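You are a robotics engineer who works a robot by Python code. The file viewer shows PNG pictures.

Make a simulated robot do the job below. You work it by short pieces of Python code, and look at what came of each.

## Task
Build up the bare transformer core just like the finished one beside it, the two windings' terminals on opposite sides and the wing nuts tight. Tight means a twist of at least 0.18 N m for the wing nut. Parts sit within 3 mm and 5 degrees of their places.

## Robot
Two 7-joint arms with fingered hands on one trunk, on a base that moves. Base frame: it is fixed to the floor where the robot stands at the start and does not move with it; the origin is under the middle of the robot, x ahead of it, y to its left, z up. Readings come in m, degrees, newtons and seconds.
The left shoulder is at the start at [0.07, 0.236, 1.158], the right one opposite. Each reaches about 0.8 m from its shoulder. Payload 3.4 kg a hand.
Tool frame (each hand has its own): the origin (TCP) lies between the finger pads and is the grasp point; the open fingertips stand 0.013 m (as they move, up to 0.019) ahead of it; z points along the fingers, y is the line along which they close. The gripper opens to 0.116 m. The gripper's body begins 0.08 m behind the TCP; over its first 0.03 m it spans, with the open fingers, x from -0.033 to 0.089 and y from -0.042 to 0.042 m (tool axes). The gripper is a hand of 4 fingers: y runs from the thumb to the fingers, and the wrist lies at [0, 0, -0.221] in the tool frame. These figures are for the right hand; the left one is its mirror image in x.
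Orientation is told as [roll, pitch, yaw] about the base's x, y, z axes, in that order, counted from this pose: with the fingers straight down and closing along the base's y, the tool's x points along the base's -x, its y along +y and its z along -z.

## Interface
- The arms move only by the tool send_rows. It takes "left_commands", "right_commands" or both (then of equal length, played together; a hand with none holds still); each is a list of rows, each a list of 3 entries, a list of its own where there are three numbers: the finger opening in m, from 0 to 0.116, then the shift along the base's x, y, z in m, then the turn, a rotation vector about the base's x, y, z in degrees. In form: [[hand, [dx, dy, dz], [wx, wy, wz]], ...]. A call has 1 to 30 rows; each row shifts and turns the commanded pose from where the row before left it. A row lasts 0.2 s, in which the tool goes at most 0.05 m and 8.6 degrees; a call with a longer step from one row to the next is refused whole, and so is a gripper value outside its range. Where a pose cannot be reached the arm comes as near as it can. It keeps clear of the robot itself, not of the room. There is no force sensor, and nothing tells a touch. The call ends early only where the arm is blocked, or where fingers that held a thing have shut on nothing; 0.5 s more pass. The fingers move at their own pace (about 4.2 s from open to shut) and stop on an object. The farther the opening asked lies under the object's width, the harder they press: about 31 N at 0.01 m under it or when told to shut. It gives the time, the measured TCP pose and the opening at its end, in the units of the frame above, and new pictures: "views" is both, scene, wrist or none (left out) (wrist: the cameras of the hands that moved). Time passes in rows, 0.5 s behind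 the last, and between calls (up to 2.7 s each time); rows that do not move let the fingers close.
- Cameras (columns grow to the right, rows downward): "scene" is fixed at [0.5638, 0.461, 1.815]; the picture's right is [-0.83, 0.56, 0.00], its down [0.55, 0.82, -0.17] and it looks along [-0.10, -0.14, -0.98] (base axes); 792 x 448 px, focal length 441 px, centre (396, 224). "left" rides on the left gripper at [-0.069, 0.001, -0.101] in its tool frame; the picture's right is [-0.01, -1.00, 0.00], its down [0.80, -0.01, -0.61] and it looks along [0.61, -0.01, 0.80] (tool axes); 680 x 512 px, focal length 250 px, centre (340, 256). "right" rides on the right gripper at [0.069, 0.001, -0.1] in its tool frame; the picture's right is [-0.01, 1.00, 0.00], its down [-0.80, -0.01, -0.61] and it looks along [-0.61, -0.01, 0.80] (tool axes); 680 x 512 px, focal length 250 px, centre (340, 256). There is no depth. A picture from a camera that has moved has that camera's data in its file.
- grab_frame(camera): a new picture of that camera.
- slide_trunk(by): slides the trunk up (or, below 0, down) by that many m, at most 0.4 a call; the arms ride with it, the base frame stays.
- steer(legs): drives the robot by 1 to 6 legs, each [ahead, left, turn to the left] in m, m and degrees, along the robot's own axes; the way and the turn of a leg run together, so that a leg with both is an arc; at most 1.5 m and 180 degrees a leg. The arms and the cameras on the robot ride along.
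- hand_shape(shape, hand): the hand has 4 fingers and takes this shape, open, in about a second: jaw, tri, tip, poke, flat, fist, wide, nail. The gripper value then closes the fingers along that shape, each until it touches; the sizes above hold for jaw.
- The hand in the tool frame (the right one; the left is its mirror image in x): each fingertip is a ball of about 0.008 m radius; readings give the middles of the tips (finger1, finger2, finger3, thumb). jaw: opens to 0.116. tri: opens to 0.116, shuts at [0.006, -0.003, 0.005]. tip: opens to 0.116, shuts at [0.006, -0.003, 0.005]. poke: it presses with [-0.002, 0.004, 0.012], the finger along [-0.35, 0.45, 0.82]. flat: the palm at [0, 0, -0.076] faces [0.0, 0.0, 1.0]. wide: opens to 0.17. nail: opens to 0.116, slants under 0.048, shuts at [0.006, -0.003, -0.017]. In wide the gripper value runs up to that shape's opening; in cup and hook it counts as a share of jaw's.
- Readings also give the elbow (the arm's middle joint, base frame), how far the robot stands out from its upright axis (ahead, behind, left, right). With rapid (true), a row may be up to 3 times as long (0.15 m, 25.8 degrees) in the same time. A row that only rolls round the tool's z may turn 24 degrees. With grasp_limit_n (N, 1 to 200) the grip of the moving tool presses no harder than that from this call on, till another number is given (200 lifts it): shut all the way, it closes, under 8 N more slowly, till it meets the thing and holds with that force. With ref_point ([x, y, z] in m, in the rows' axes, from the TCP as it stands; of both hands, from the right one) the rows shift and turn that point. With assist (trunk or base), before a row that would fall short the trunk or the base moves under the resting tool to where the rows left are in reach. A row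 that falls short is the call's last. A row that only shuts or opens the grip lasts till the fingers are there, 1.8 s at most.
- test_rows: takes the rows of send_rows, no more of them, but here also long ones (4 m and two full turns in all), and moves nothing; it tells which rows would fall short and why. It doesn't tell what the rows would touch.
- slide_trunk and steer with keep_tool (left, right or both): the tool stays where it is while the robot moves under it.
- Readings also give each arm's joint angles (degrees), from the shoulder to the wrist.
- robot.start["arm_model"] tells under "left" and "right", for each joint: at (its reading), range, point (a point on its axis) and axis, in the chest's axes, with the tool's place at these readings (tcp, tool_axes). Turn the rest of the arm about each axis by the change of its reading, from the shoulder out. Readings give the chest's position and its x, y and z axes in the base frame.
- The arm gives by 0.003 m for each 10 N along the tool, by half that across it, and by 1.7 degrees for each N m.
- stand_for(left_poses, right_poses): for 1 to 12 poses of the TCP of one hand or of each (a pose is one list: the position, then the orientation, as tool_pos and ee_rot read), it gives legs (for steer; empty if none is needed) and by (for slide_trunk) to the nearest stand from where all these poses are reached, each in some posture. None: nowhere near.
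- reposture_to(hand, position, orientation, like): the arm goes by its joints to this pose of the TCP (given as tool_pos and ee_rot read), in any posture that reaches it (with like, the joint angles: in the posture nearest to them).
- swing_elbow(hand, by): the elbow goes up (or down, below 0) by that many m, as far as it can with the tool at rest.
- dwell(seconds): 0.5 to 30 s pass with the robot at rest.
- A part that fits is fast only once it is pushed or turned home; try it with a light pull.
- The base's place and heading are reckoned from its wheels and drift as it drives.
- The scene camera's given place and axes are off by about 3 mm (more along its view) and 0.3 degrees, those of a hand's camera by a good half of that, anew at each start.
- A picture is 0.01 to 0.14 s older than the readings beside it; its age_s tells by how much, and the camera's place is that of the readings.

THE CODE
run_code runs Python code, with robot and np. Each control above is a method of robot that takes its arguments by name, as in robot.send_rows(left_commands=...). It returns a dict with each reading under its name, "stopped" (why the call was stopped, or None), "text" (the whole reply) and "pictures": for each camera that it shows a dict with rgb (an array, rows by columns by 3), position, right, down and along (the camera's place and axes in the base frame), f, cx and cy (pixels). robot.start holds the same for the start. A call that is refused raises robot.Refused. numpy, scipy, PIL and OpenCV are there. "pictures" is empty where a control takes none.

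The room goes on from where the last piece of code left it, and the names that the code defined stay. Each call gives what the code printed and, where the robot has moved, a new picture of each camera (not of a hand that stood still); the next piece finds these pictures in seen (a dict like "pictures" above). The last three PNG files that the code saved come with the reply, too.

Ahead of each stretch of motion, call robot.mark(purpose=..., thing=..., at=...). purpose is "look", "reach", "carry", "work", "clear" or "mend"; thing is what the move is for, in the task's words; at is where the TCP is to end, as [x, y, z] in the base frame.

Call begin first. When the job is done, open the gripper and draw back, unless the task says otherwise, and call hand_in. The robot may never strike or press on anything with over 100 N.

Request:
begin()

```text
The code runs in /workdir/runs/start0.
clock: 0.0
left_tool_pos: [0.2888, 0.3694, 1.1064]
left_ee_rot: [-0.1, 0.2, -0.1]
left_opening: 0.116
left_shape: jaw
left_fingertips: [[-0.0188, 0.066, 0.0045], [0.0192, 0.0656, 0.0052], [0.0188, -0.0661, 0.0053], [-0.0191, -0.0664, 0.0053]]
left_joint angles: [42.1, 116.9, -15.5, 128.0, -55.9, 99.3, -62.7]
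left_elbow: [0.0113, 0.4847, 1.2654]
right_tool_pos: [0.4696, 0.0621, 1.0787]
right_ee_rot: [-0.1, 0.0, -0.1]
right_opening: 0.1155
right_shape: jaw
right_fingertips: [[0.0194, 0.0659, 0.005], [-0.0189, 0.0658, 0.0057], [-0.0192, -0.0666, 0.0047], [0.0184, -0.0657, 0.0051]]
right_joint angles: [91.2, -5.1, -62.5, 65.5, 78.9, -115.3, -21.6]
right_elbow: [0.3386, -0.1836, 1.1749]
trunk travel left (down, up): [-0.665, 0.275]
robot x, y, heading: [0.0028, 0.0018, -0.2]
stands out: [0.516, 0.263, 0.561, 0.293]
chest position: [0.0024, 0.0031, 1.1581]
chest axes: [[1.0, 0.0, -0.0021], [0.0, 1.0, -0.0017], [0.0021, 0.0017, 1.0]]
at 0 s; pictures: scene, right, left
```

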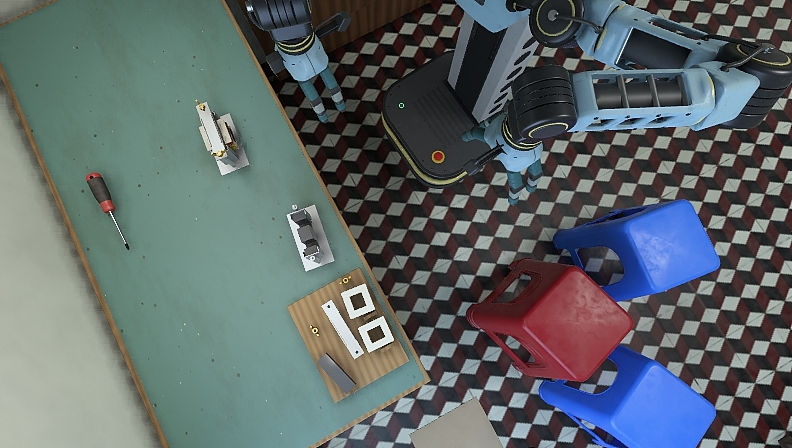

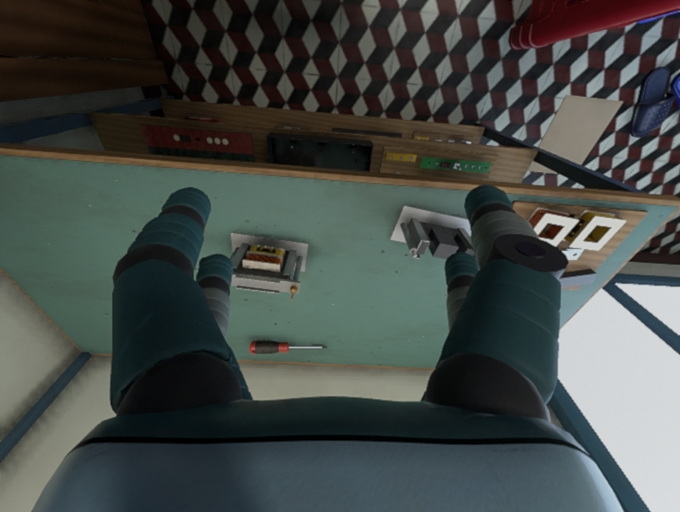

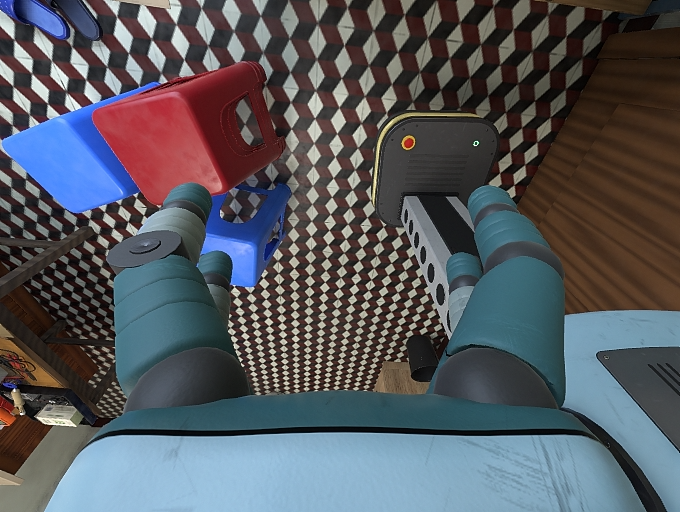

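```python
from PIL import Image
import cv2, json
S=robot.start
print(S.keys())
for k,v in S['pictures'].items():
    print(k,{a:b for a,b in v.items() if a!='rgb'})
print(S['arm_model'])
def crop(p,x0,y0,x1,y1,s,name):
    im=Image.fromarray(p['rgb'] if isinstance(p,dict) else p).crop((x0,y0,x1,y1)).resize(((x1-x0)*s,(y1-y0)*s),Image.BICUBIC); im.save(name)
P=S['pictures']
crop(P['scene'],170,80,280,190,9,'a.png')
crop(P['scene'],265,190,425,410,5,'b.png')
crop(P['right'],210,180,660,320,3,'c.png')
```

```text
dict_keys(['stopped', 'text', 'clock', 'left_tool_pos', 'left_ee_rot', 'left_opening', 'left_shape', 'left_fingertips', 'left_joint angles', 'left_elbow', 'right_tool_pos', 'right_ee_rot', 'right_opening', 'right_shape', 'right_fingertips', 'right_joint angles', 'right_elbow', 'trunk travel left (down, up)', 'robot x, y, heading', 'stands out', 'chest position', 'chest axes', 'pictures', 'arm_model'])
scene {'position': array([0.5638, 0.461 , 1.815 ]), 'right': array([-0.8296,  0.5584,  0.    ]), 'down': array([ 0.5499,  0.8171, -0.1731]), 'along': array([-0.0966, -0.1436, -0.9849]), 'f': 440.6, 'cx': 396.0, 'cy': 224.0, 'age_s': 0.118}
right {'position': array([0.4003, 0.0634, 1.1793]), 'right': array([ 0.0091,  1.    , -0.0018]), 'down': array([ 0.7939, -0.0061,  0.608 ]), 'along': array([ 0.608 , -0.007 , -0.7939]), 'f': 250.4, 'cx': 340.0, 'cy': 256.0, 'age_s': 0.114}
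left {'position': array([0.3599, 0.3716, 1.2062]), 'right': array([ 0.0086, -1.    ,  0.0016]), 'down': array([-0.7939, -0.0058,  0.6081]), 'along': array([-0.6081, -0.0065, -0.7939]), 'f': 250.4, 'cx': 340.0, 'cy': 256.0, 'age_s': 0.132}
{'left': {'at': [42.12, 116.94, -15.53, 127.96, -55.93, 99.35, -62.69], 'range': [[-66.0, 170.0], [-23.0, 147.0], [-147.0, 147.0], [2.0, 144.0], [-164.0, 164.0], [-115.0, 115.0], [-172.0, 172.0]], 'point': [[0.0676, 0.1672, 0.0005], [0.0676, 0.2341, 0.0006], [0.0426, 0.3072, 0.0283], [0.0094, 0.4812, 0.1063], [0.103, 0.4595, 0.1382], [0.2838, 0.366, 0.172], [0.284, 0.3662, 0.1171]], 'axis': [[0.0, -1.0, -0.0017], [0.7404, -0.0011, 0.6722], [0.3045, -0.8909, -0.3369], [0.3791, 0.4379, -0.8152], [-0.8763, 0.4529, -0.1642], [0.4586, 0.8886, 0.0035], [-0.0032, -0.0023, 1.0]], 'slides': [False, False, False, False, False, False, False], 'tcp': [0.2846, 0.3666, -0.0494], 'tool_axes': [[-1.0, -0.0002, -0.0032], [-0.0002, 1.0, 0.0023], [0.0032, 0.0023, -1.0]]}, 'right': {'at': [91.18, -5.12, -62.47, 65.51, 78.93, -115.28, -21.64], 'range': [[-66.0, 170.0], [-23.0, 147.0], [-147.0, 147.0], [2.0, 144.0], [-164.0, 164.0], [-115.0, 115.0], [-172.0, 172.0]], 'point': [[0.0676, -0.1712, -0.0001], [0.0676, -0.2381, -0.0002], [0.1493, -0.2307, 0.0017], [0.3374, -0.1884, 0.0193], [0.3966, -0.115, 0.0561], [0.465, 0.0584, 0.1447], [0.4652, 0.0585, 0.0897]], 'axis': [[0.0, -1.0, -0.0017], [0.0226, 0.0017, -0.9997], [0.9958, 0.0891, 0.0227], [0.0211, -0.4618, 0.8867], [0.3314, 0.84, 0.4296], [0.9298, -0.3682, 0.0027], [0.0035, 0.0017, -1.0]], 'slides': [False, False, False, False, False, False, False], 'tcp': [0.4658, 0.0588, -0.0767], 'tool_axes': [[-1.0, -0.0007, -0.0035], [-0.0007, 1.0, 0.0016], [0.0035, 0.0017, -1.0]]}}
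at 0 s; pictures: a.png, b.png, c.png
```

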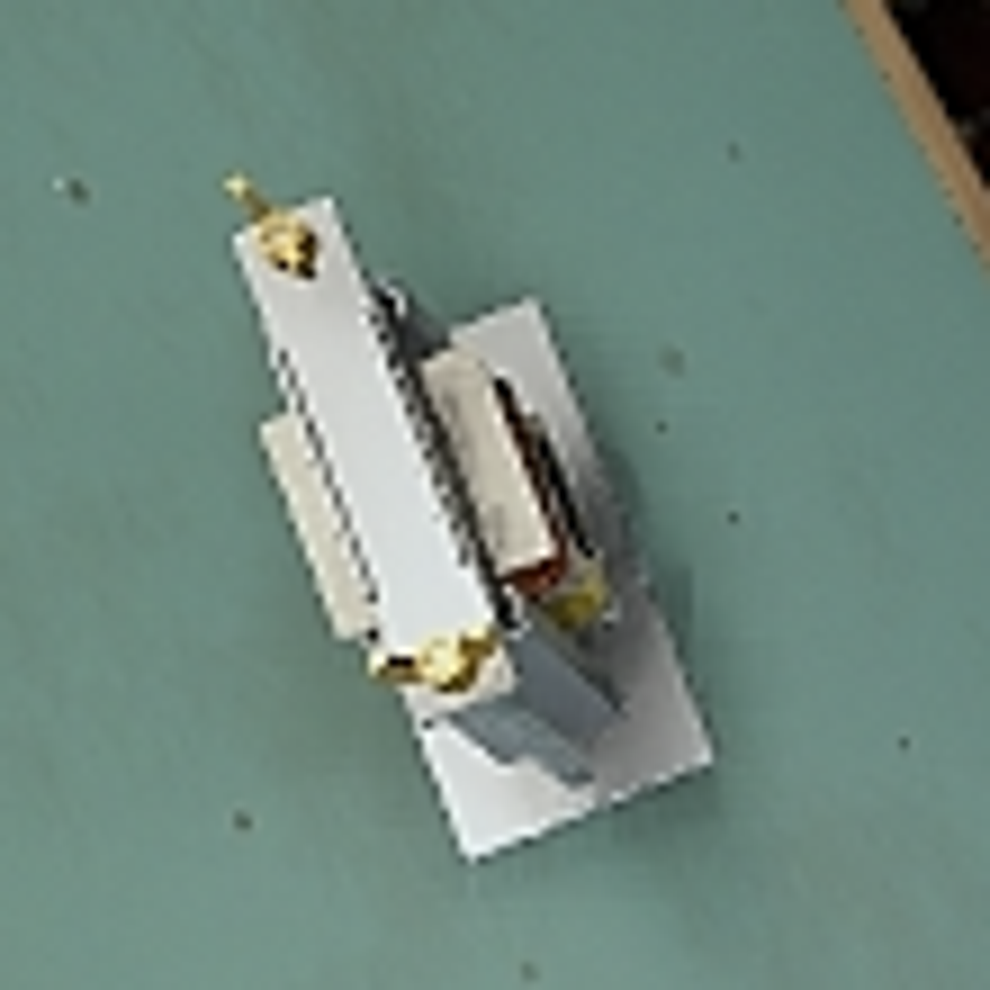

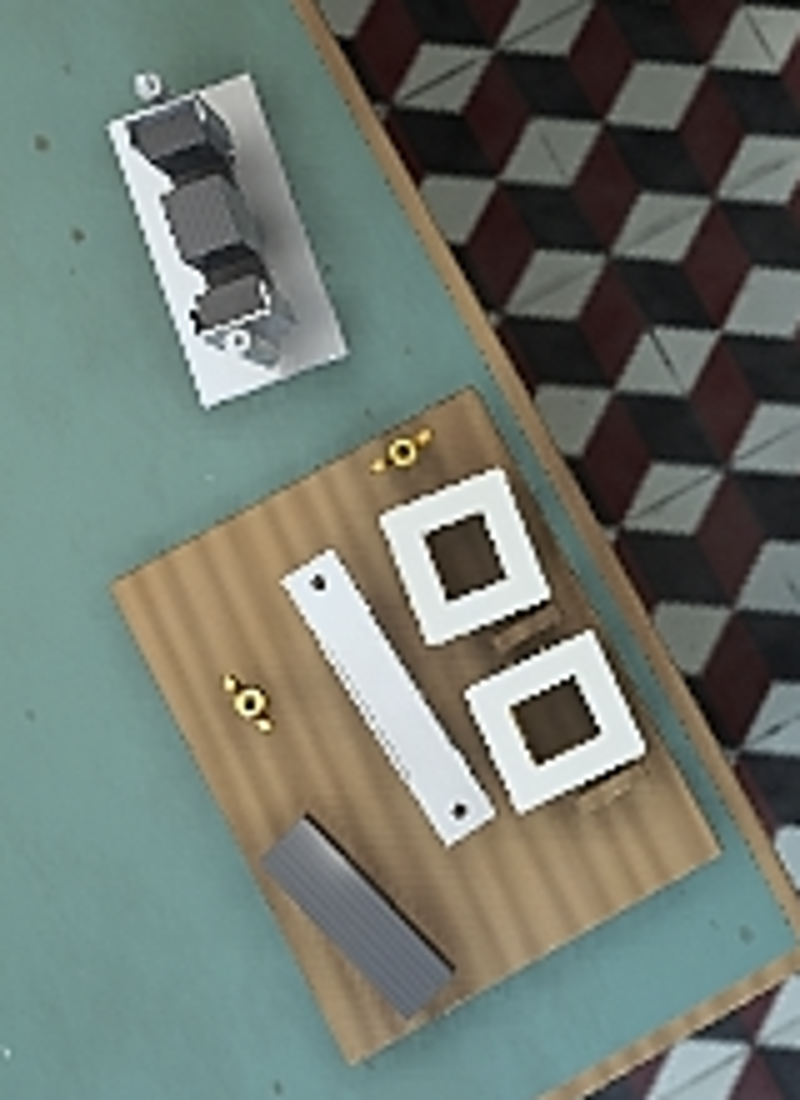

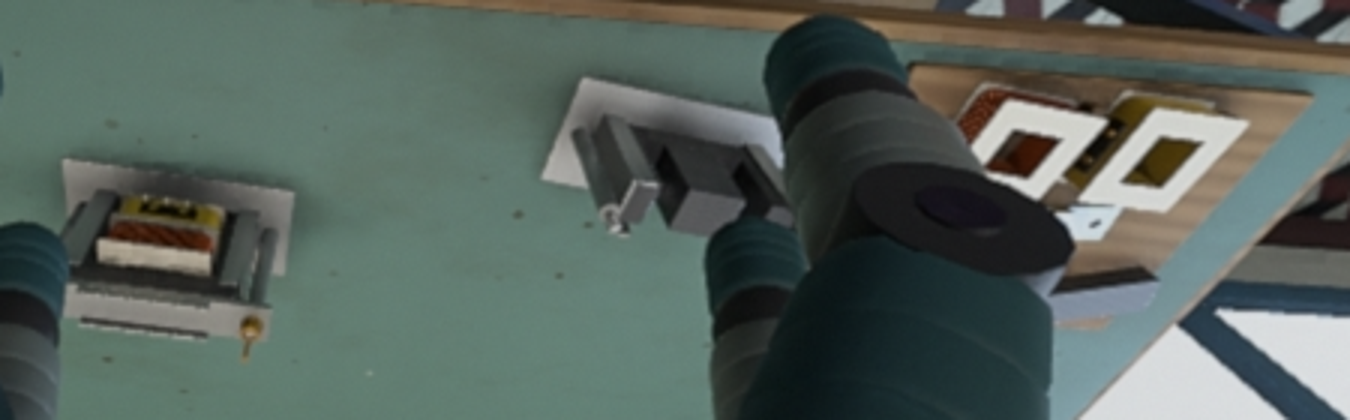

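```python
from scipy.spatial.transform import Rotation as Rot
def avg(cam,n=6):
    ps=[robot.grab_frame(camera=cam)['pictures'][cam] for i in range(n)]
    p=dict(ps[-1]); p['rgb']=np.clip(np.mean([q['rgb'].astype(float) for q in ps],0)+.5,0,255).astype(np.uint8); return p
def ray(p,u,v):
    d=np.array(p['along'])+np.array(p['right'])*(u-p['cx'])/p['f']+np.array(p['down'])*(v-p['cy'])/p['f']
    return np.array(p['position']),d/np.linalg.norm(d)
def atz(p,u,v,z):
    o,d=ray(p,u,v); return o+d*(z-o[2])/d[2]
def proj(p,X):
    d=np.array(X)-p['position']; z=d@p['along']
    return np.stack([p['cx']+p['f']*(d@p['right'])/z,p['cy']+p['f']*(d@p['down'])/z],-1)
def tri(obs):
    A=np.zeros((3,3));b=np.zeros(3)
    for p,u,v in obs:
        o,d=ray(p,u,v);M=np.eye(3)-np.outer(d,d);A+=M;b+=M@o
    X=np.linalg.solve(A,b)
    return X,[np.round(proj(p,X)-[u,v],1) for p,u,v in obs]
np.set_printoptions(precision=4,suppress=True)
sc0=avg('scene',8); r0=avg('right',8)
print(np.abs(sc0['rgb'].astype(float)-P['scene']['rgb']).mean())
crop(r0,220,220,320,310,10,'a.png')
crop(r0,380,190,480,280,10,'b.png')
crop(r0,500,190,660,300,7,'c.png')
```

```text
0.6072508943602694
at 0 s; pictures: a.png, b.png, c.png
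```

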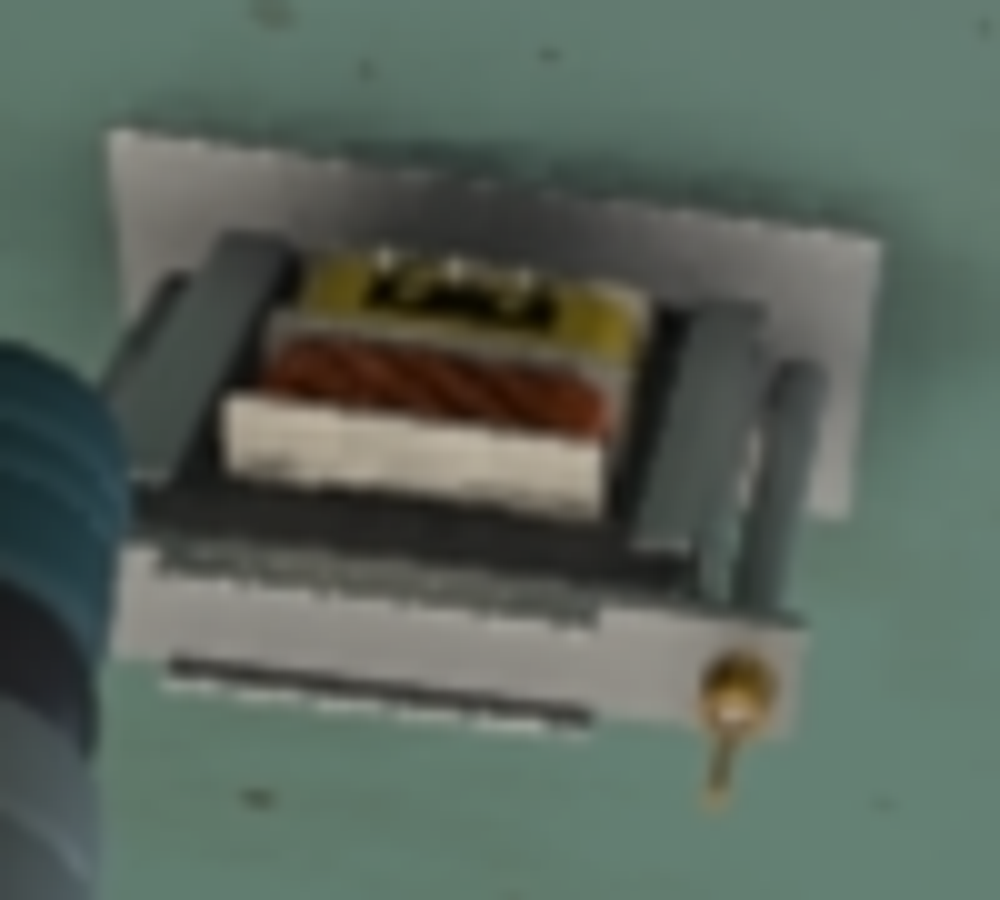

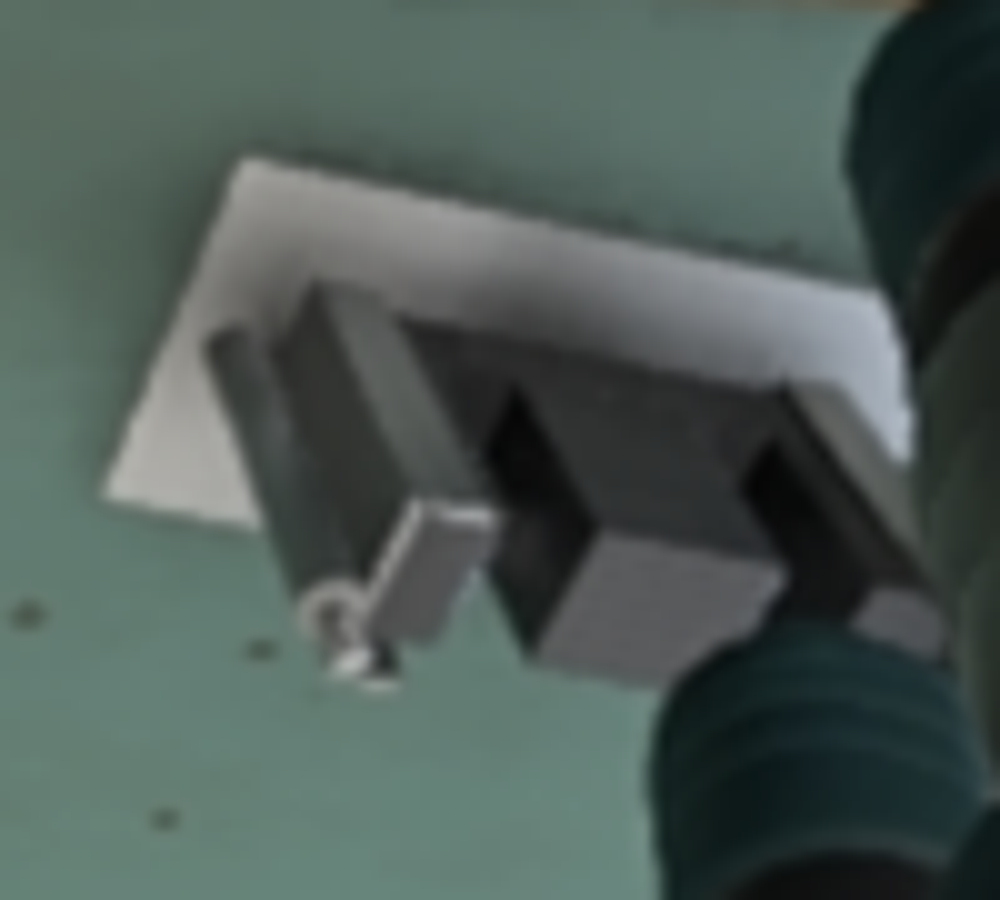

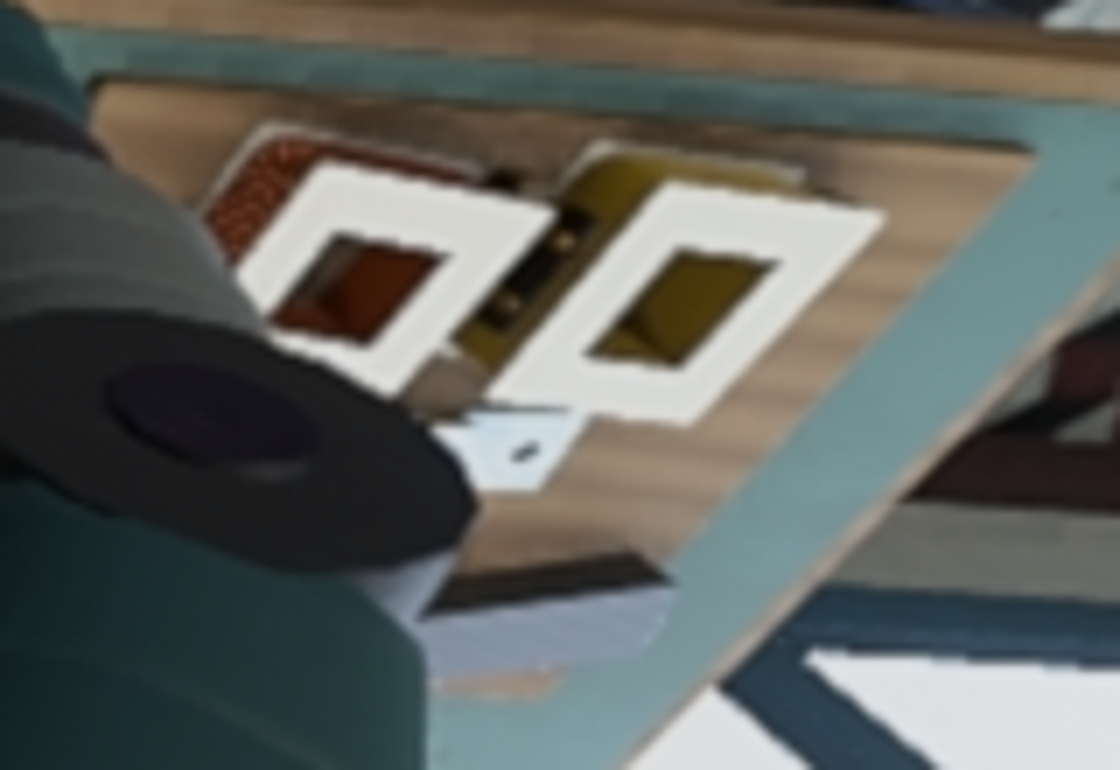

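```python
def A(x,y): return (sc0,170+x/9,80+y/9)
def B(x,y): return (sc0,265+x/5,190+y/5)
def a(x,y): return (r0,220+x/10,220+y/10)
def b(x,y): return (r0,380+x/10,190+y/10)
def c(x,y): return (r0,500+x/7,190+y/7)
for n,o in dict(f1=[A(535,297),a(110,130)],f2=[A(712,760),a(882,240)],f3=[A(470,860),a(850,520)],
  fnut=[A(440,660),a(735,705)],ftopc=[A(562,555),a(607,445)],ftopc0=[A(465,345),a(225,395)],
  b1=[B(247,73),b(243,157)],b2=[B(110,125),b(103,495)],stud=[B(148,86),b(335,615)],
  cl1=[B(222,172),b(600,530)],cl2=[B(165,197),b(535,660)],cl3=[B(245,238),b(785,565)],
  tr1=[B(472,386),c(100,80)],tr2=[B(720,852),c(1035,152)],
  r1=[B(502,467),c(322,162)],r2=[B(552,598),c(558,207)],r3=[B(432,647),c(390,398)],
  y1=[B(592,629),c(668,182)],y2=[B(647,755),c(888,213)],y3=[B(520,814),c(692,425)],y4=[B(464,690),c(483,398)],
  h=[B(459,810),c(525,452)],k1=[B(452,972),c(675,585)],k2=[B(305,817),c(420,620)],p1=[B(494,817),c(588,412)],p2=[B(449,847),c(535,490)]).items():
    print(n,*tri(o))
```

```text
f1 [ 0.6489 -0.1469  0.7852] [array([1.3, 1.5]), array([-2.5,  1. ])]
f2 [ 0.6745 -0.0045  0.7876] [array([1.8, 1.1]), array([-2.1,  1.5])]
f3 [ 0.7428 -0.0164  0.7895] [array([1.5, 1.1]), array([-1.7,  1.1])]
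fnut [ 0.7081 -0.0232  0.8772] [array([1.6, 1.4]), array([-2.3,  1.3])]
ftopc [ 0.6725 -0.0446  0.85  ] [array([1.4, 1.3]), array([-2.2,  1.2])]
ftopc0 [ 0.6658 -0.111   0.8437] [array([1.3, 1.5]), array([-2.5,  1.1])]
b1 [0.5949 0.1674 0.791 ] [array([1.8, 0.2]), array([-1.7,  2. ])]
b2 [0.6632 0.1519 0.79  ] [array([1.4, 0.4]), array([-1.3,  1.3])]
stud [0.632  0.1711 0.8707] [array([1.6, 0.4]), array([-1.8,  1.7])]
cl1 [0.6271 0.2165 0.8543] [array([1.2, 0.2]), array([-1.3,  1.3])]
cl2 [0.6538 0.212  0.8534] [array([1.4, 0.3]), array([-1.4,  1.3])]
cl3 [0.6341 0.2472 0.8545] [array([1.3, 0.1]), array([-1.3,  1.3])]
tr1 [0.5877 0.3504 0.7919] [array([ 1.4, -0.1]), array([-1.6,  1.7])]
tr2 [0.6088 0.5863 0.7922] [array([ 1.6, -0.4]), array([-2.2,  1.8])]
r1 [0.596  0.3909 0.8174] [array([ 1.3, -0.1]), array([-1.5,  1.5])]
r2 [0.6088 0.4517 0.8172] [array([ 1.5, -0.2]), array([-1.9,  1.7])]
r3 [0.6641 0.4404 0.8171] [array([ 1.8, -0.1]), array([-2. ,  1.8])]
y1 [0.6017 0.4727 0.8179] [array([ 1.4, -0.2]), array([-1.8,  1.6])]
y2 [0.6116 0.5314 0.8159] [array([ 1.5, -0.3]), array([-2. ,  1.7])]
y3 [0.6717 0.5212 0.8179] [array([ 1.4, -0.2]), array([-1.7,  1.4])]
y4 [0.6631 0.4634 0.8178] [array([ 1.5, -0.1]), array([-1.7,  1.5])]
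h [0.6952 0.506  0.7985] [array([ 1.6, -0.1]), array([-1.6,  1.4])]
k1 [0.7336 0.5608 0.8099] [array([ 1.5, -0.1]), array([-1.6,  1.2])]
k2 [0.7408 0.4749 0.8257] [array([ 5.8, -0.3]), array([-5.6,  4.7])]
p1 [0.6837 0.5175 0.7965] [array([ 1.7, -0.2]), array([-1.9,  1.6])]
p2 [0.7081 0.5166 0.7983] [array([ 1.3, -0.1]), array([-1.4,  1.1])]
at 0 s; pictures: none, as the robot has not moved
```

```python
l0=avg('left',4)
print('bench edge',atz(sc0,225,0,.785),atz(sc0,430,380,.785), atz(sc0,325,447,.785))
for n,(u,v,z) in dict(base1=(383,105,.2),base2=(385,135,.2),base3=(420,183,.2),base4=(445,188,.2),st1=(467,315,0),st2=(512,262,0),st3=(570,265,.45),st4=(553,240,0),card=(475,398,0)).items(): print(n,atz(sc0,u,v,z))
print('left cam stool',atz(l0,258,62,0),atz(l0,285,150,0),atz(l0,290,185,0))
print('shelf',atz(r0,165,100,.2),atz(r0,480,125,.2),atz(r0,165,100,.3),atz(r0,165,92,0))
crop(sc0,230,0,560,260,4,'a.png')
crop(sc0,330,270,405,360,12,'b.png')
crop(r0,0,0,680,256,2,'c.png')
```

```text
bench edge [ 0.5016 -0.4299  0.785 ] [0.5974 0.6469 0.785 ] [0.8667 0.6338 0.785 ]
base1 [ 0.184  -0.1945  0.2   ]
base2 [ 0.2459 -0.0874  0.2   ]
base3 [0.2421 0.1456 0.2   ]
base4 [0.1749 0.2143 0.2   ]
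st1 [0.3563 0.6658 0.    ]
st2 [0.078  0.5951 0.    ]
st3 [0.0551 0.6696 0.45  ]
st4 [-0.1178  0.6167  0.    ]
card [0.5152 0.9421 0.    ]
left cam stool [0.3639 0.6818 0.    ] [0.0457 0.6189 0.    ] [-0.1201  0.6147  0.    ]
shelf [ 0.4898 -0.5235  0.2   ] [0.5743 0.552  0.2   ] [ 0.4806 -0.4636  0.3   ] [ 0.4812 -0.6317  0.    ]
at 0 s; pictures: a.png, b.png, c.png
```

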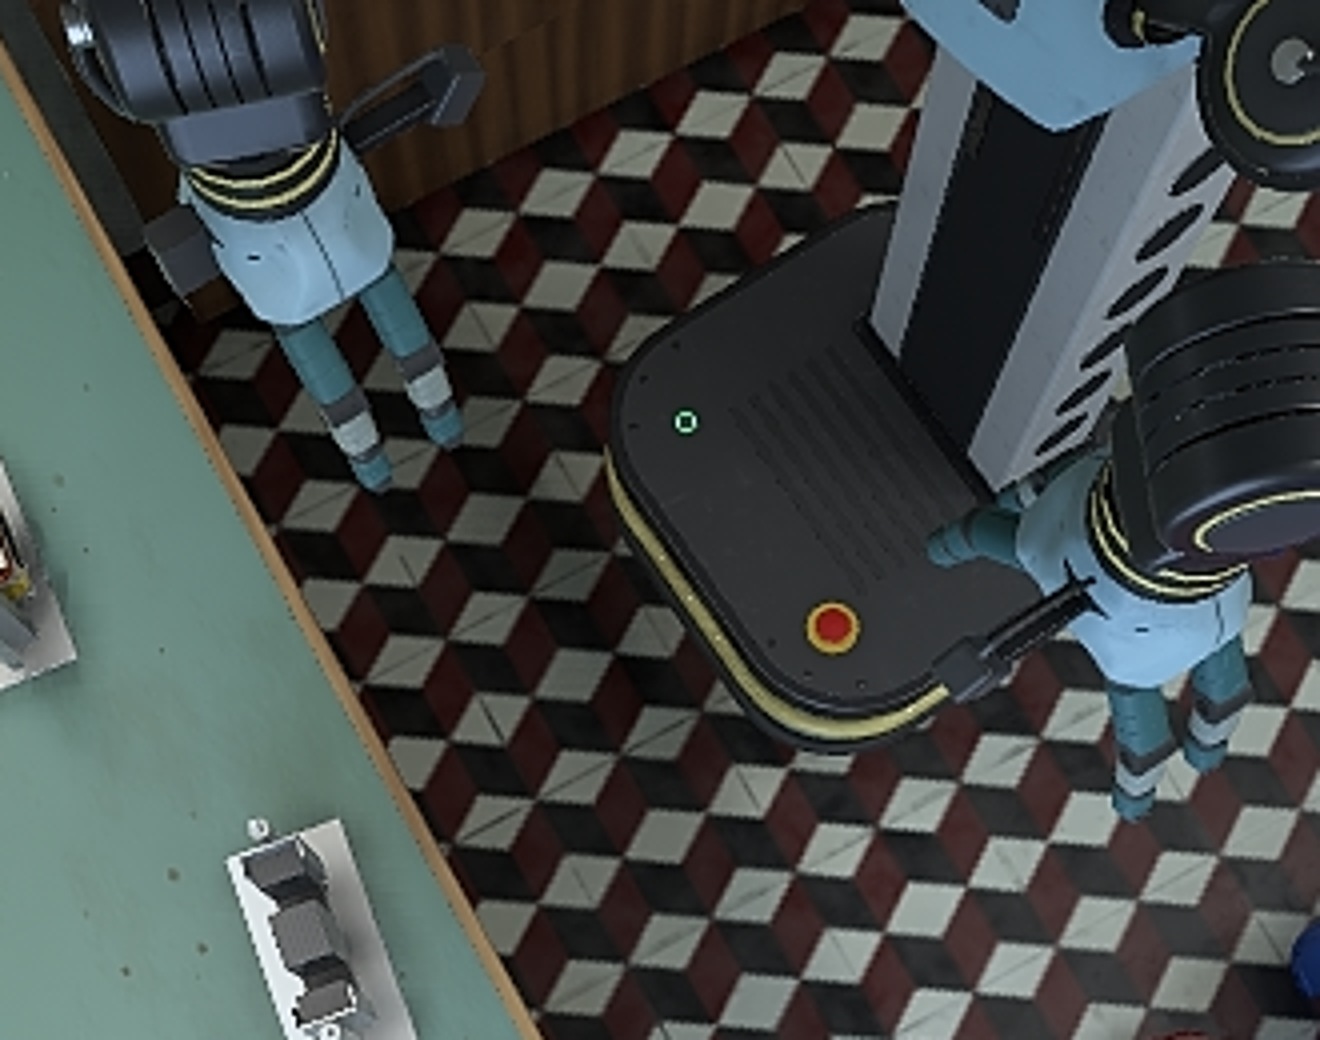

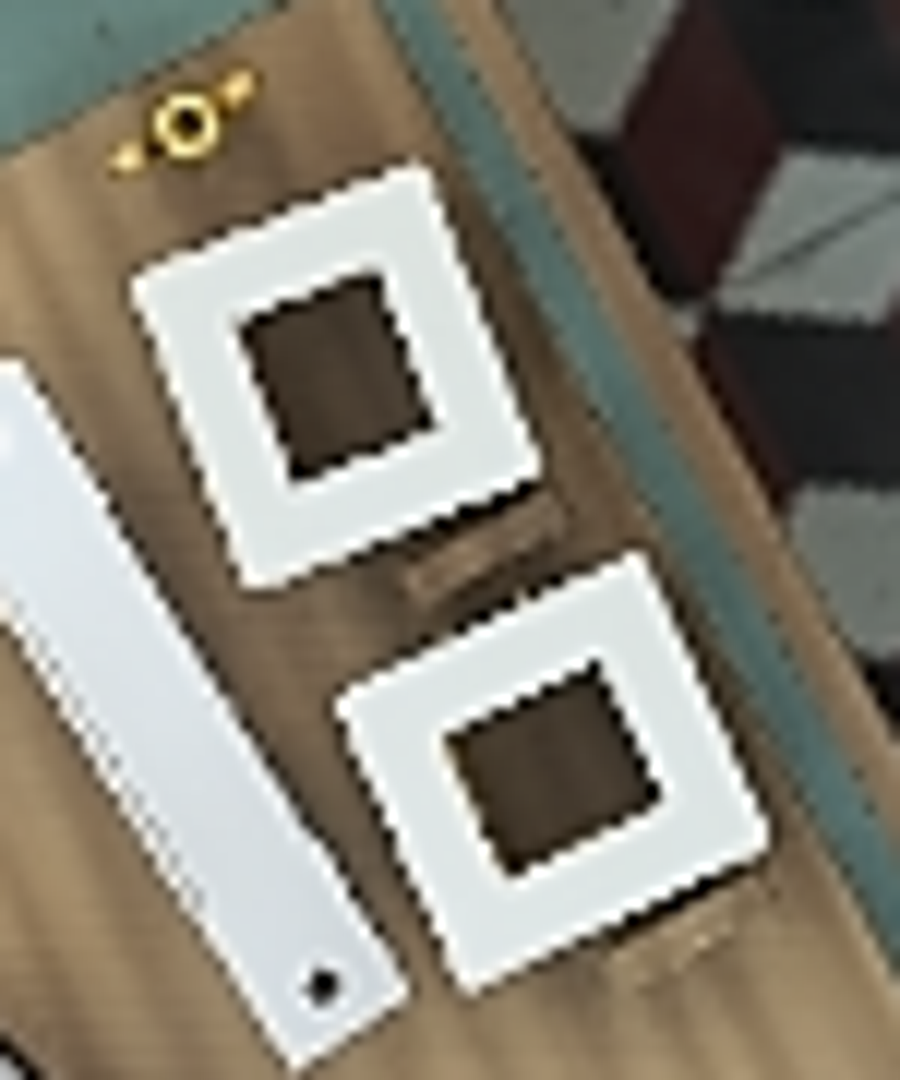

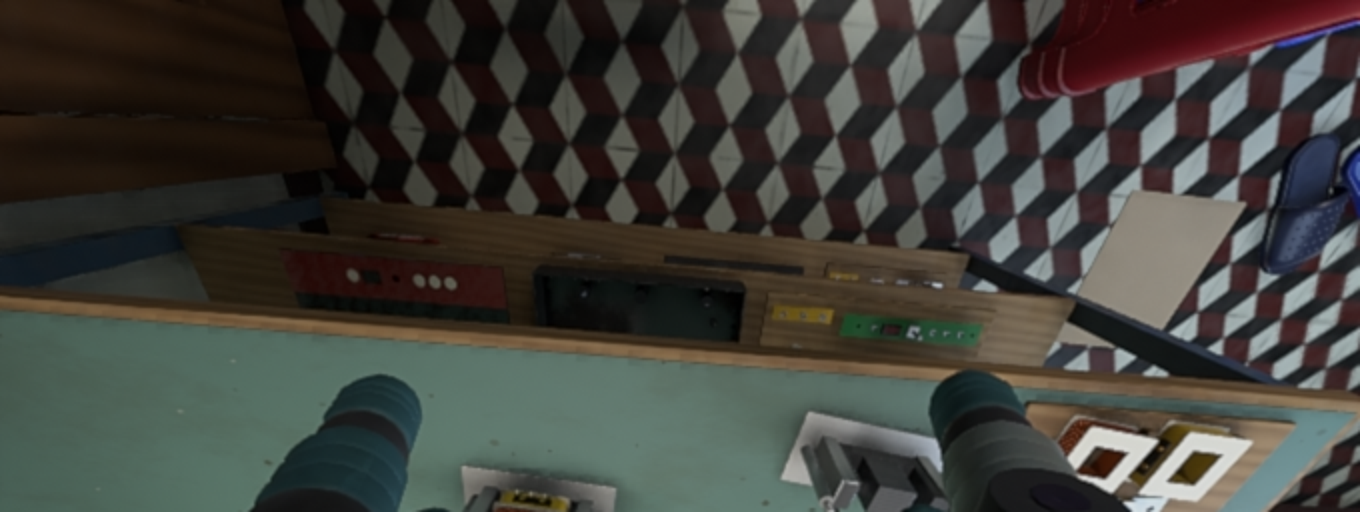

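```python
print(robot.stand_for(left_poses=[[0.637,0.497,0.81,0,0,170],[0.645,0.231,0.93,0,0,77],[0.755,0.515,0.80,0,0,100],[0.75,0.415,0.80,0,0,90],[0.632,0.17,0.89,0,0,0]])['text'])
robot.mark(purpose='reach',thing='yellow winding',at=[0.637,0.497,0.81])
R=robot.steer(legs=[[0.185,0.175,-5]])
print(R['text'])
```

```text
legs: [[0.225, 0.15, 0.0], [0.0, 0.0, -15.0]]
by: 0.0
clock: 2.5
left_tool_pos: [0.5109, 0.5083, 1.1057]
left_ee_rot: [-0.1, 0.0, -4.6]
left_opening: 0.116
left_shape: jaw
left_fingertips: [[-0.0188, 0.066, 0.0045], [0.0192, 0.0656, 0.0052], [0.0188, -0.0661, 0.0053], [-0.0191, -0.0664, 0.0053]]
left_joint angles: [42.1, 116.9, -15.5, 127.9, -55.9, 99.4, -62.7]
left_elbow: [0.2434, 0.6427, 1.2608]
right_tool_pos: [0.6663, 0.1869, 1.0786]
right_ee_rot: [-0.1, 0.1, -4.7]
right_opening: 0.1155
right_shape: jaw
right_fingertips: [[0.0194, 0.0659, 0.005], [-0.0189, 0.0658, 0.0057], [-0.0192, -0.0666, 0.0047], [0.0184, -0.0657, 0.0051]]
right_joint angles: [91.2, -5.2, -62.5, 65.3, 78.9, -115.3, -21.7]
right_elbow: [0.517, -0.0513, 1.176]
trunk travel left (down, up): [-0.665, 0.275]
robot x, y, heading: [0.1918, 0.1635, -4.6]
stands out: [0.516, 0.263, 0.56, 0.293]
chest position: [0.1949, 0.1652, 1.1583]
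chest axes: [[0.9967, -0.0808, -0.0016], [0.0808, 0.9967, -0.0013], [0.0017, 0.0011, 1.0]]
at 3 s; pictures: scene, right, left
```

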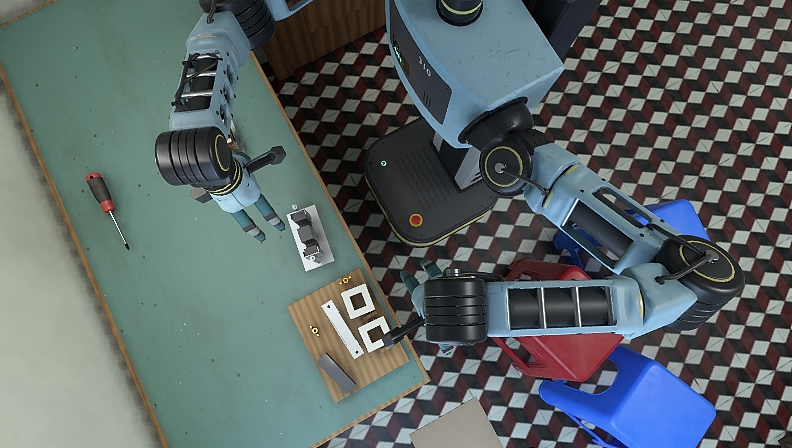

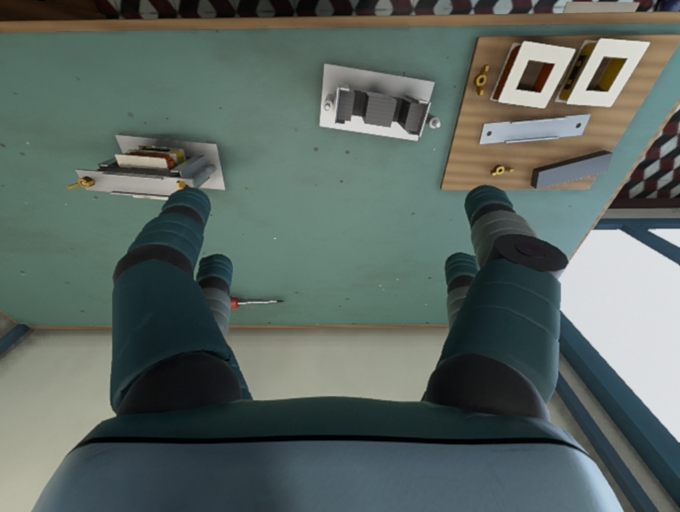

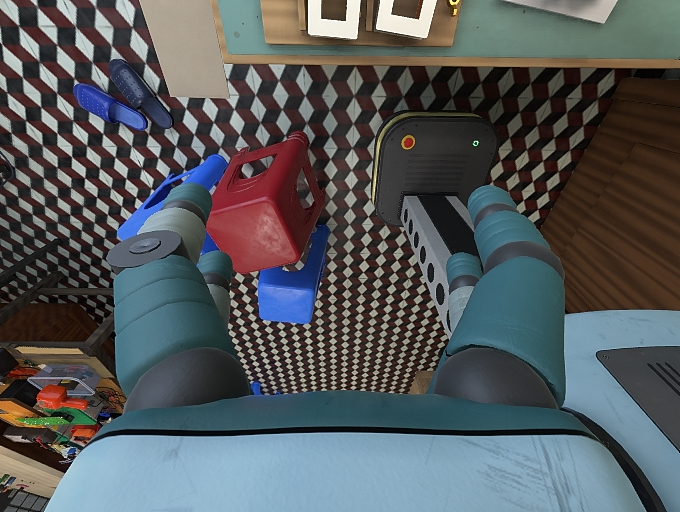

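```python
def avg(cam,n=4):
    rs=[robot.grab_frame(camera=cam) for i in range(n)]
    ps=[r['pictures'][cam] for r in rs]
    p=dict(ps[-1]); p['rgb']=np.clip(np.mean([q['rgb'].astype(float) for q in ps],0)+.5,0,255).astype(np.uint8); p['cam']=cam
    p['rd']={k:v for k,v in rs[-1].items() if k not in('pictures','text')}
    return p
r1=avg('right',6); l1=avg('left',4); sc1=avg('scene',3)
print(r1['rd'],{k:r1[k] for k in('position','right','down','along')})
crop(r1,305,50,455,155,8,'a.png')
crop(r1,440,25,680,200,6,'b.png')
crop(r1,60,120,240,210,7,'c.png')
```

```text
{'stopped': None, 'taken': ''} {'position': array([0.5978, 0.1932, 1.1794]), 'right': array([ 0.0905,  0.9959, -0.0032]), 'down': array([ 0.7919, -0.07  ,  0.6066]), 'along': array([ 0.6039, -0.0574, -0.7949])}
at 3 s; pictures: a.png, b.png, c.png
```

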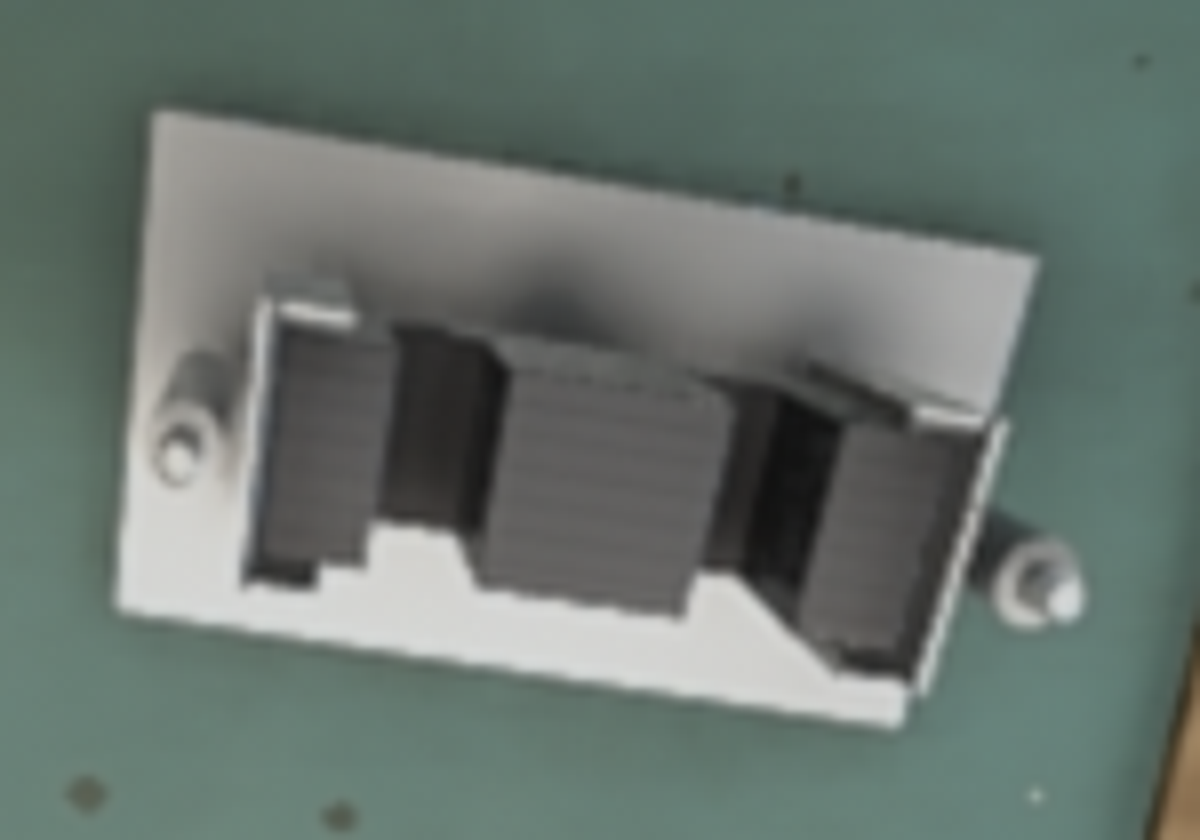

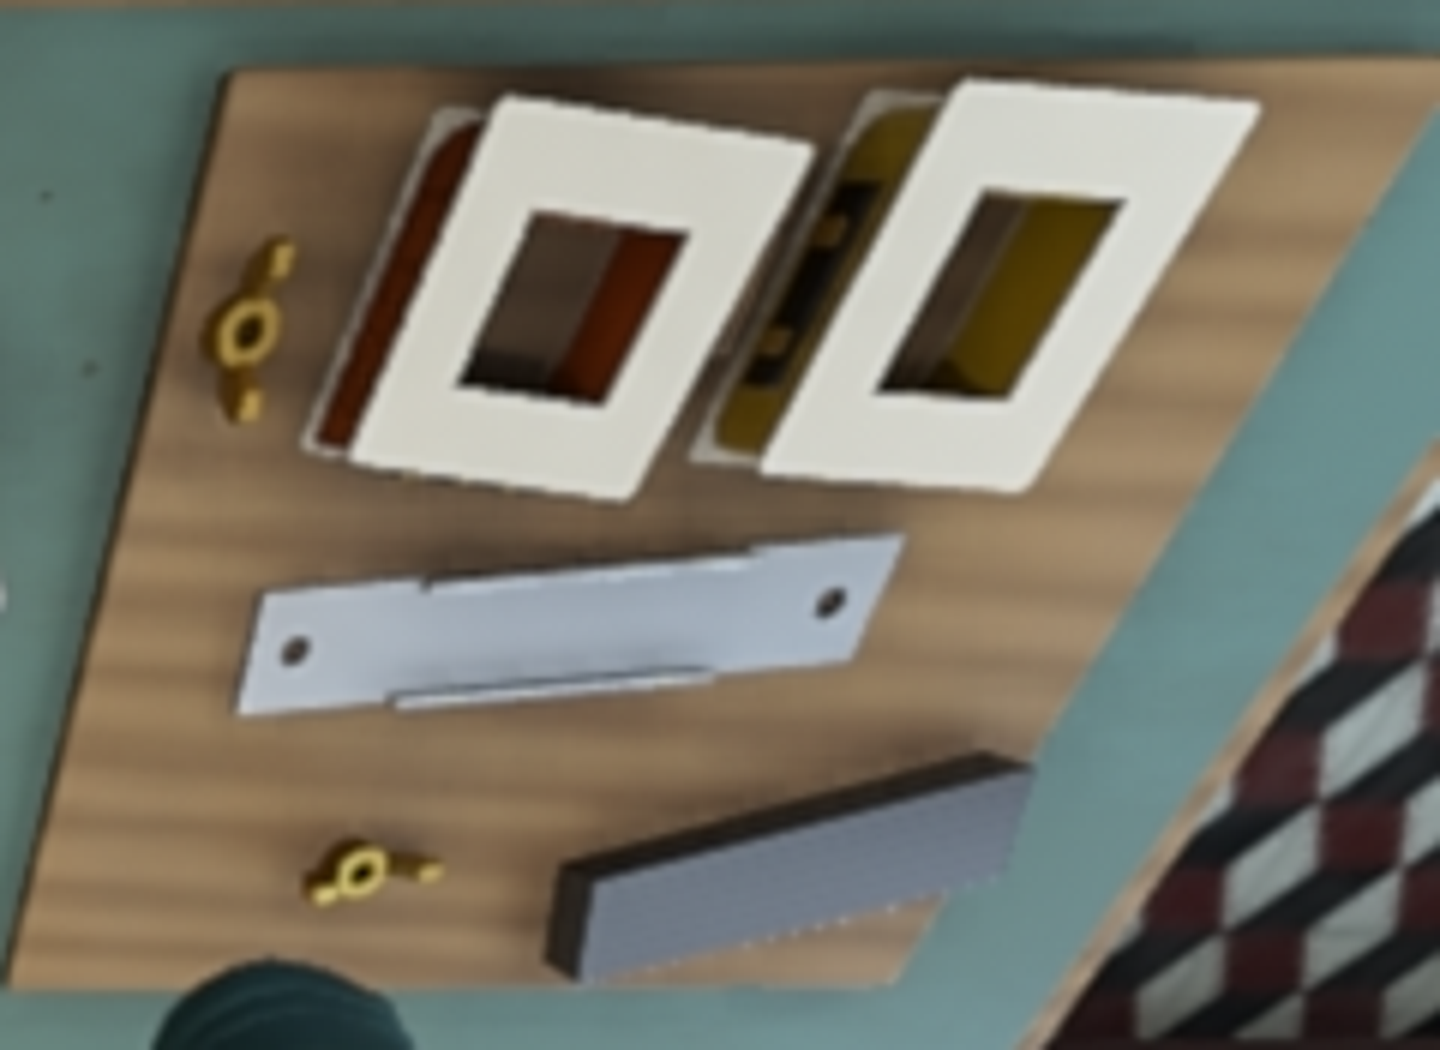

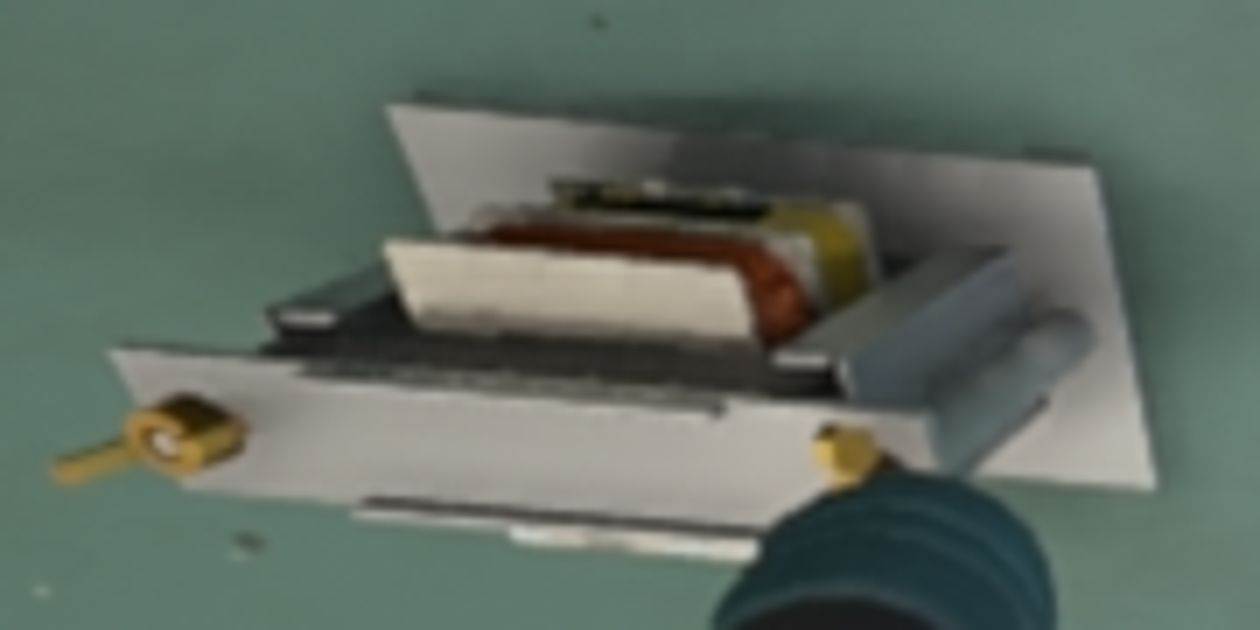

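```python
R0=np.diag([-1.,1,-1])
def RM(rpy): return Rot.from_euler('xyz',rpy,degrees=True)
last=R
CMD={h:dict(p=np.array(R[h+'_tool_pos']),r=RM(R[h+'_ee_rot']),g=0.116) for h in('left','right')}
def plan(h,wps,g=None,v=0.04,w=8.0,n=None,ease=True,start=None):
    """wps: list of (pos, rpy or Rotation). Rows along the polyline with eased timing."""
    c=start or CMD[h]; ps=[c['p']]+[np.array(p,float) for p,_ in wps]; rs=[c['r']]
    for _,r in wps: rs.append(rs[-1] if r is None else r if isinstance(r,Rot) else RM(r))
    vs=v if isinstance(v,(list,tuple)) else [v]*len(wps)
    L=[max(np.linalg.norm(ps[i+1]-ps[i])/vs[i],np.degrees((rs[i+1]*rs[i].inv()).magnitude())/w,1e-6) for i in range(len(wps))]
    T=np.r_[0,np.cumsum(L)]
    if n is None: n=int(np.ceil(T[-1]))+(1 if ease and T[-1]>2 else 0)
    wt=np.ones(n)
    if ease and n>3: wt[0]=wt[-1]=.5
    ts=np.cumsum(wt)/wt.sum()*T[-1]
    rows=[];p0,r0_=ps[0],rs[0]; g=c['g'] if g is None else g
    for k,t in enumerate(ts):
        i=min(np.searchsorted(T,t-1e-9)-1,len(L)-1);f=min((t-T[i])/L[i],1)
        p=ps[i]+f*(ps[i+1]-ps[i]); r=Rot.from_rotvec(f*(rs[i+1]*rs[i].inv()).as_rotvec())*rs[i]
        gg=g[i] if isinstance(g,(list,tuple)) else g
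        rows.append([float(gg),(p-p0).tolist(),np.degrees((r*r0_.inv()).as_rotvec()).tolist()]);p0,r0_=p,r
    return rows
def apply(h,rows):
    for g,d,w in rows:
        CMD[h]['p']=CMD[h]['p']+d; CMD[h]['r']=Rot.from_rotvec(np.radians(w))*CMD[h]['r']; CMD[h]['g']=g
def rep(R,hs=('left',)):
    print('t',R['clock'],'stopped',R['stopped'])
    for h in hs:
        print(h,R[h+'_tool_pos'],R[h+'_ee_rot'],'open',R[h+'_opening'],'| cmd',CMD[h]['p'],np.round(CMD[h]['r'].as_euler('xyz',degrees=True),1),'\n  q',R[h+'_joint angles'],'elbow',R[h+'_elbow'],'\n  tips',R[h+'_fingertips'])
def send(L=None,Rr=None,**kw):
    global last
    a={}
    if L: a['left_commands']=L
    if Rr: a['right_commands']=Rr
    last=robot.send_rows(**a,**kw)
    if L: apply('left',L)
    if Rr: apply('right',Rr)
    rep(last,[h for h,x in(('left',L),('right',Rr)) if x])
    if last['stopped']: print(last['text'])
    return last
V={}
def snap(name,cam='left',n=4):
    p=avg(cam,n); p['rd']={k:v for k,v in last.items() if k not in('pictures','text')}; V[name]=p; return p
for p,nm in((r1,'r1'),(l1,'l1')): p['rd']={k:v for k,v in R.items() if k not in('pictures','text')}; V[nm]=p
Lr=plan('left',[([0.62,0.50,0.98],[0,0,90])],g=0.10)
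Rr=plan('right',[([0.55,0.13,1.0],[0,-15,25]),([0.50,0.105,0.925],[0,-22,40])],n=len(Lr))
print(len(Lr),robot.test_rows(left_commands=Lr,right_commands=Rr)['text'])
print(RM([0,-22,40]).as_matrix()@R0)
T=[[0.06,[0.109,-0.008,-0.126],[0,0,94.6]],[0.06,[0.017,0,-0.1],[0,0,80]],[0.06,[0,0,-0.07],[0,0,0]],[0.06,[0,0,0.12],[0,0,0]],[0.06,[0.01,-0.266,0],[0,0,-93]],[0.06,[0,0,-0.1],[0,0,0]]]
print(robot.test_rows(left_commands=T)['text'])
```

```text
13 every row is in reach
left fingertips at the last pose, as now bent (base frame): [[0.553, 0.519, 0.976], [0.553, 0.481, 0.976], [0.685, 0.481, 0.976], [0.685, 0.519, 0.976]]
right fingertips at the last pose, as now bent (base frame): [[0.445, 0.145, 0.914], [0.472, 0.167, 0.929], [0.557, 0.066, 0.929], [0.53, 0.044, 0.915]]
[[-0.7103 -0.6428  0.287 ]
 [-0.596   0.766   0.2408]
 [-0.3746  0.     -0.9272]]
left hand would fall short: row 5, 6 (row 5: the arm would meet the other arm; short by 0.057 m and 20.0 degrees; the last pose is in reach with the trunk moved by 0.05 m; with assist the robot looks for a place from which the rows are in reach)
left fingertips at the last pose, as now bent (base frame): [[0.585, 0.267, 0.826], [0.577, 0.23, 0.826], [0.706, 0.201, 0.826], [0.714, 0.238, 0.826]]
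at 3 s; pictures: scene
```

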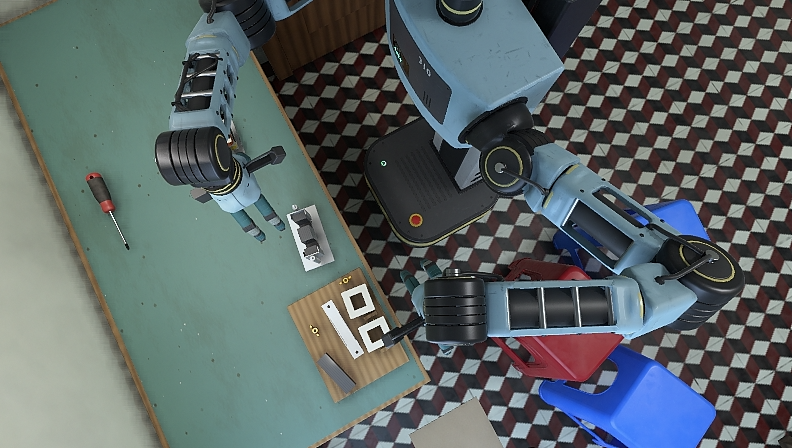

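```python
robot.mark(purpose='reach',thing='yellow winding',at=[0.637,0.497,0.81])
Lr=plan('left',[([0.62,0.50,0.97],[0,0,90])],g=0.09)
Rr=plan('right',[([0.50,0.105,0.925],[0,-22,40])],n=len(Lr))
print(robot.test_rows(left_commands=Lr,right_commands=Rr)['text'][:60])
send(Lr,Rr)
l2=snap('l2'); r2=snap('r2','right',6)
```

```text
every row is in reach
left fingertips at the last pose, as n
t 6.4 stopped None
left [0.6195, 0.5005, 0.9713] [0.1, 0.0, 89.9] open 0.0902 | cmd [0.62 0.5  0.97] [ 0.  0. 90.] 
  q [-10.9, 122.2, 1.9, 116.3, -64.6, 67.8, 29.4] elbow [0.3572, 0.6203, 1.2981] 
  tips [[-0.0186, 0.053, 0.0047], [0.0183, 0.0531, 0.005], [0.0193, -0.053, 0.0052], [-0.019, -0.0526, 0.0039]]
right [0.5028, 0.1068, 0.9247] [-0.1, -22.0, 40.3] open 0.1155 | cmd [0.5   0.105 0.925] [  0. -22.  40.] 
  q [76.9, 40.6, -86.5, 144.0, 61.4, -83.2, -32.1] elbow [0.4487, -0.2537, 1.1099] 
  tips [[0.0194, 0.0659, 0.005], [-0.0189, 0.0658, 0.0057], [-0.0192, -0.0666, 0.0047], [0.0184, -0.0657, 0.0051]]
at 6 s; pictures: scene, right, left
```

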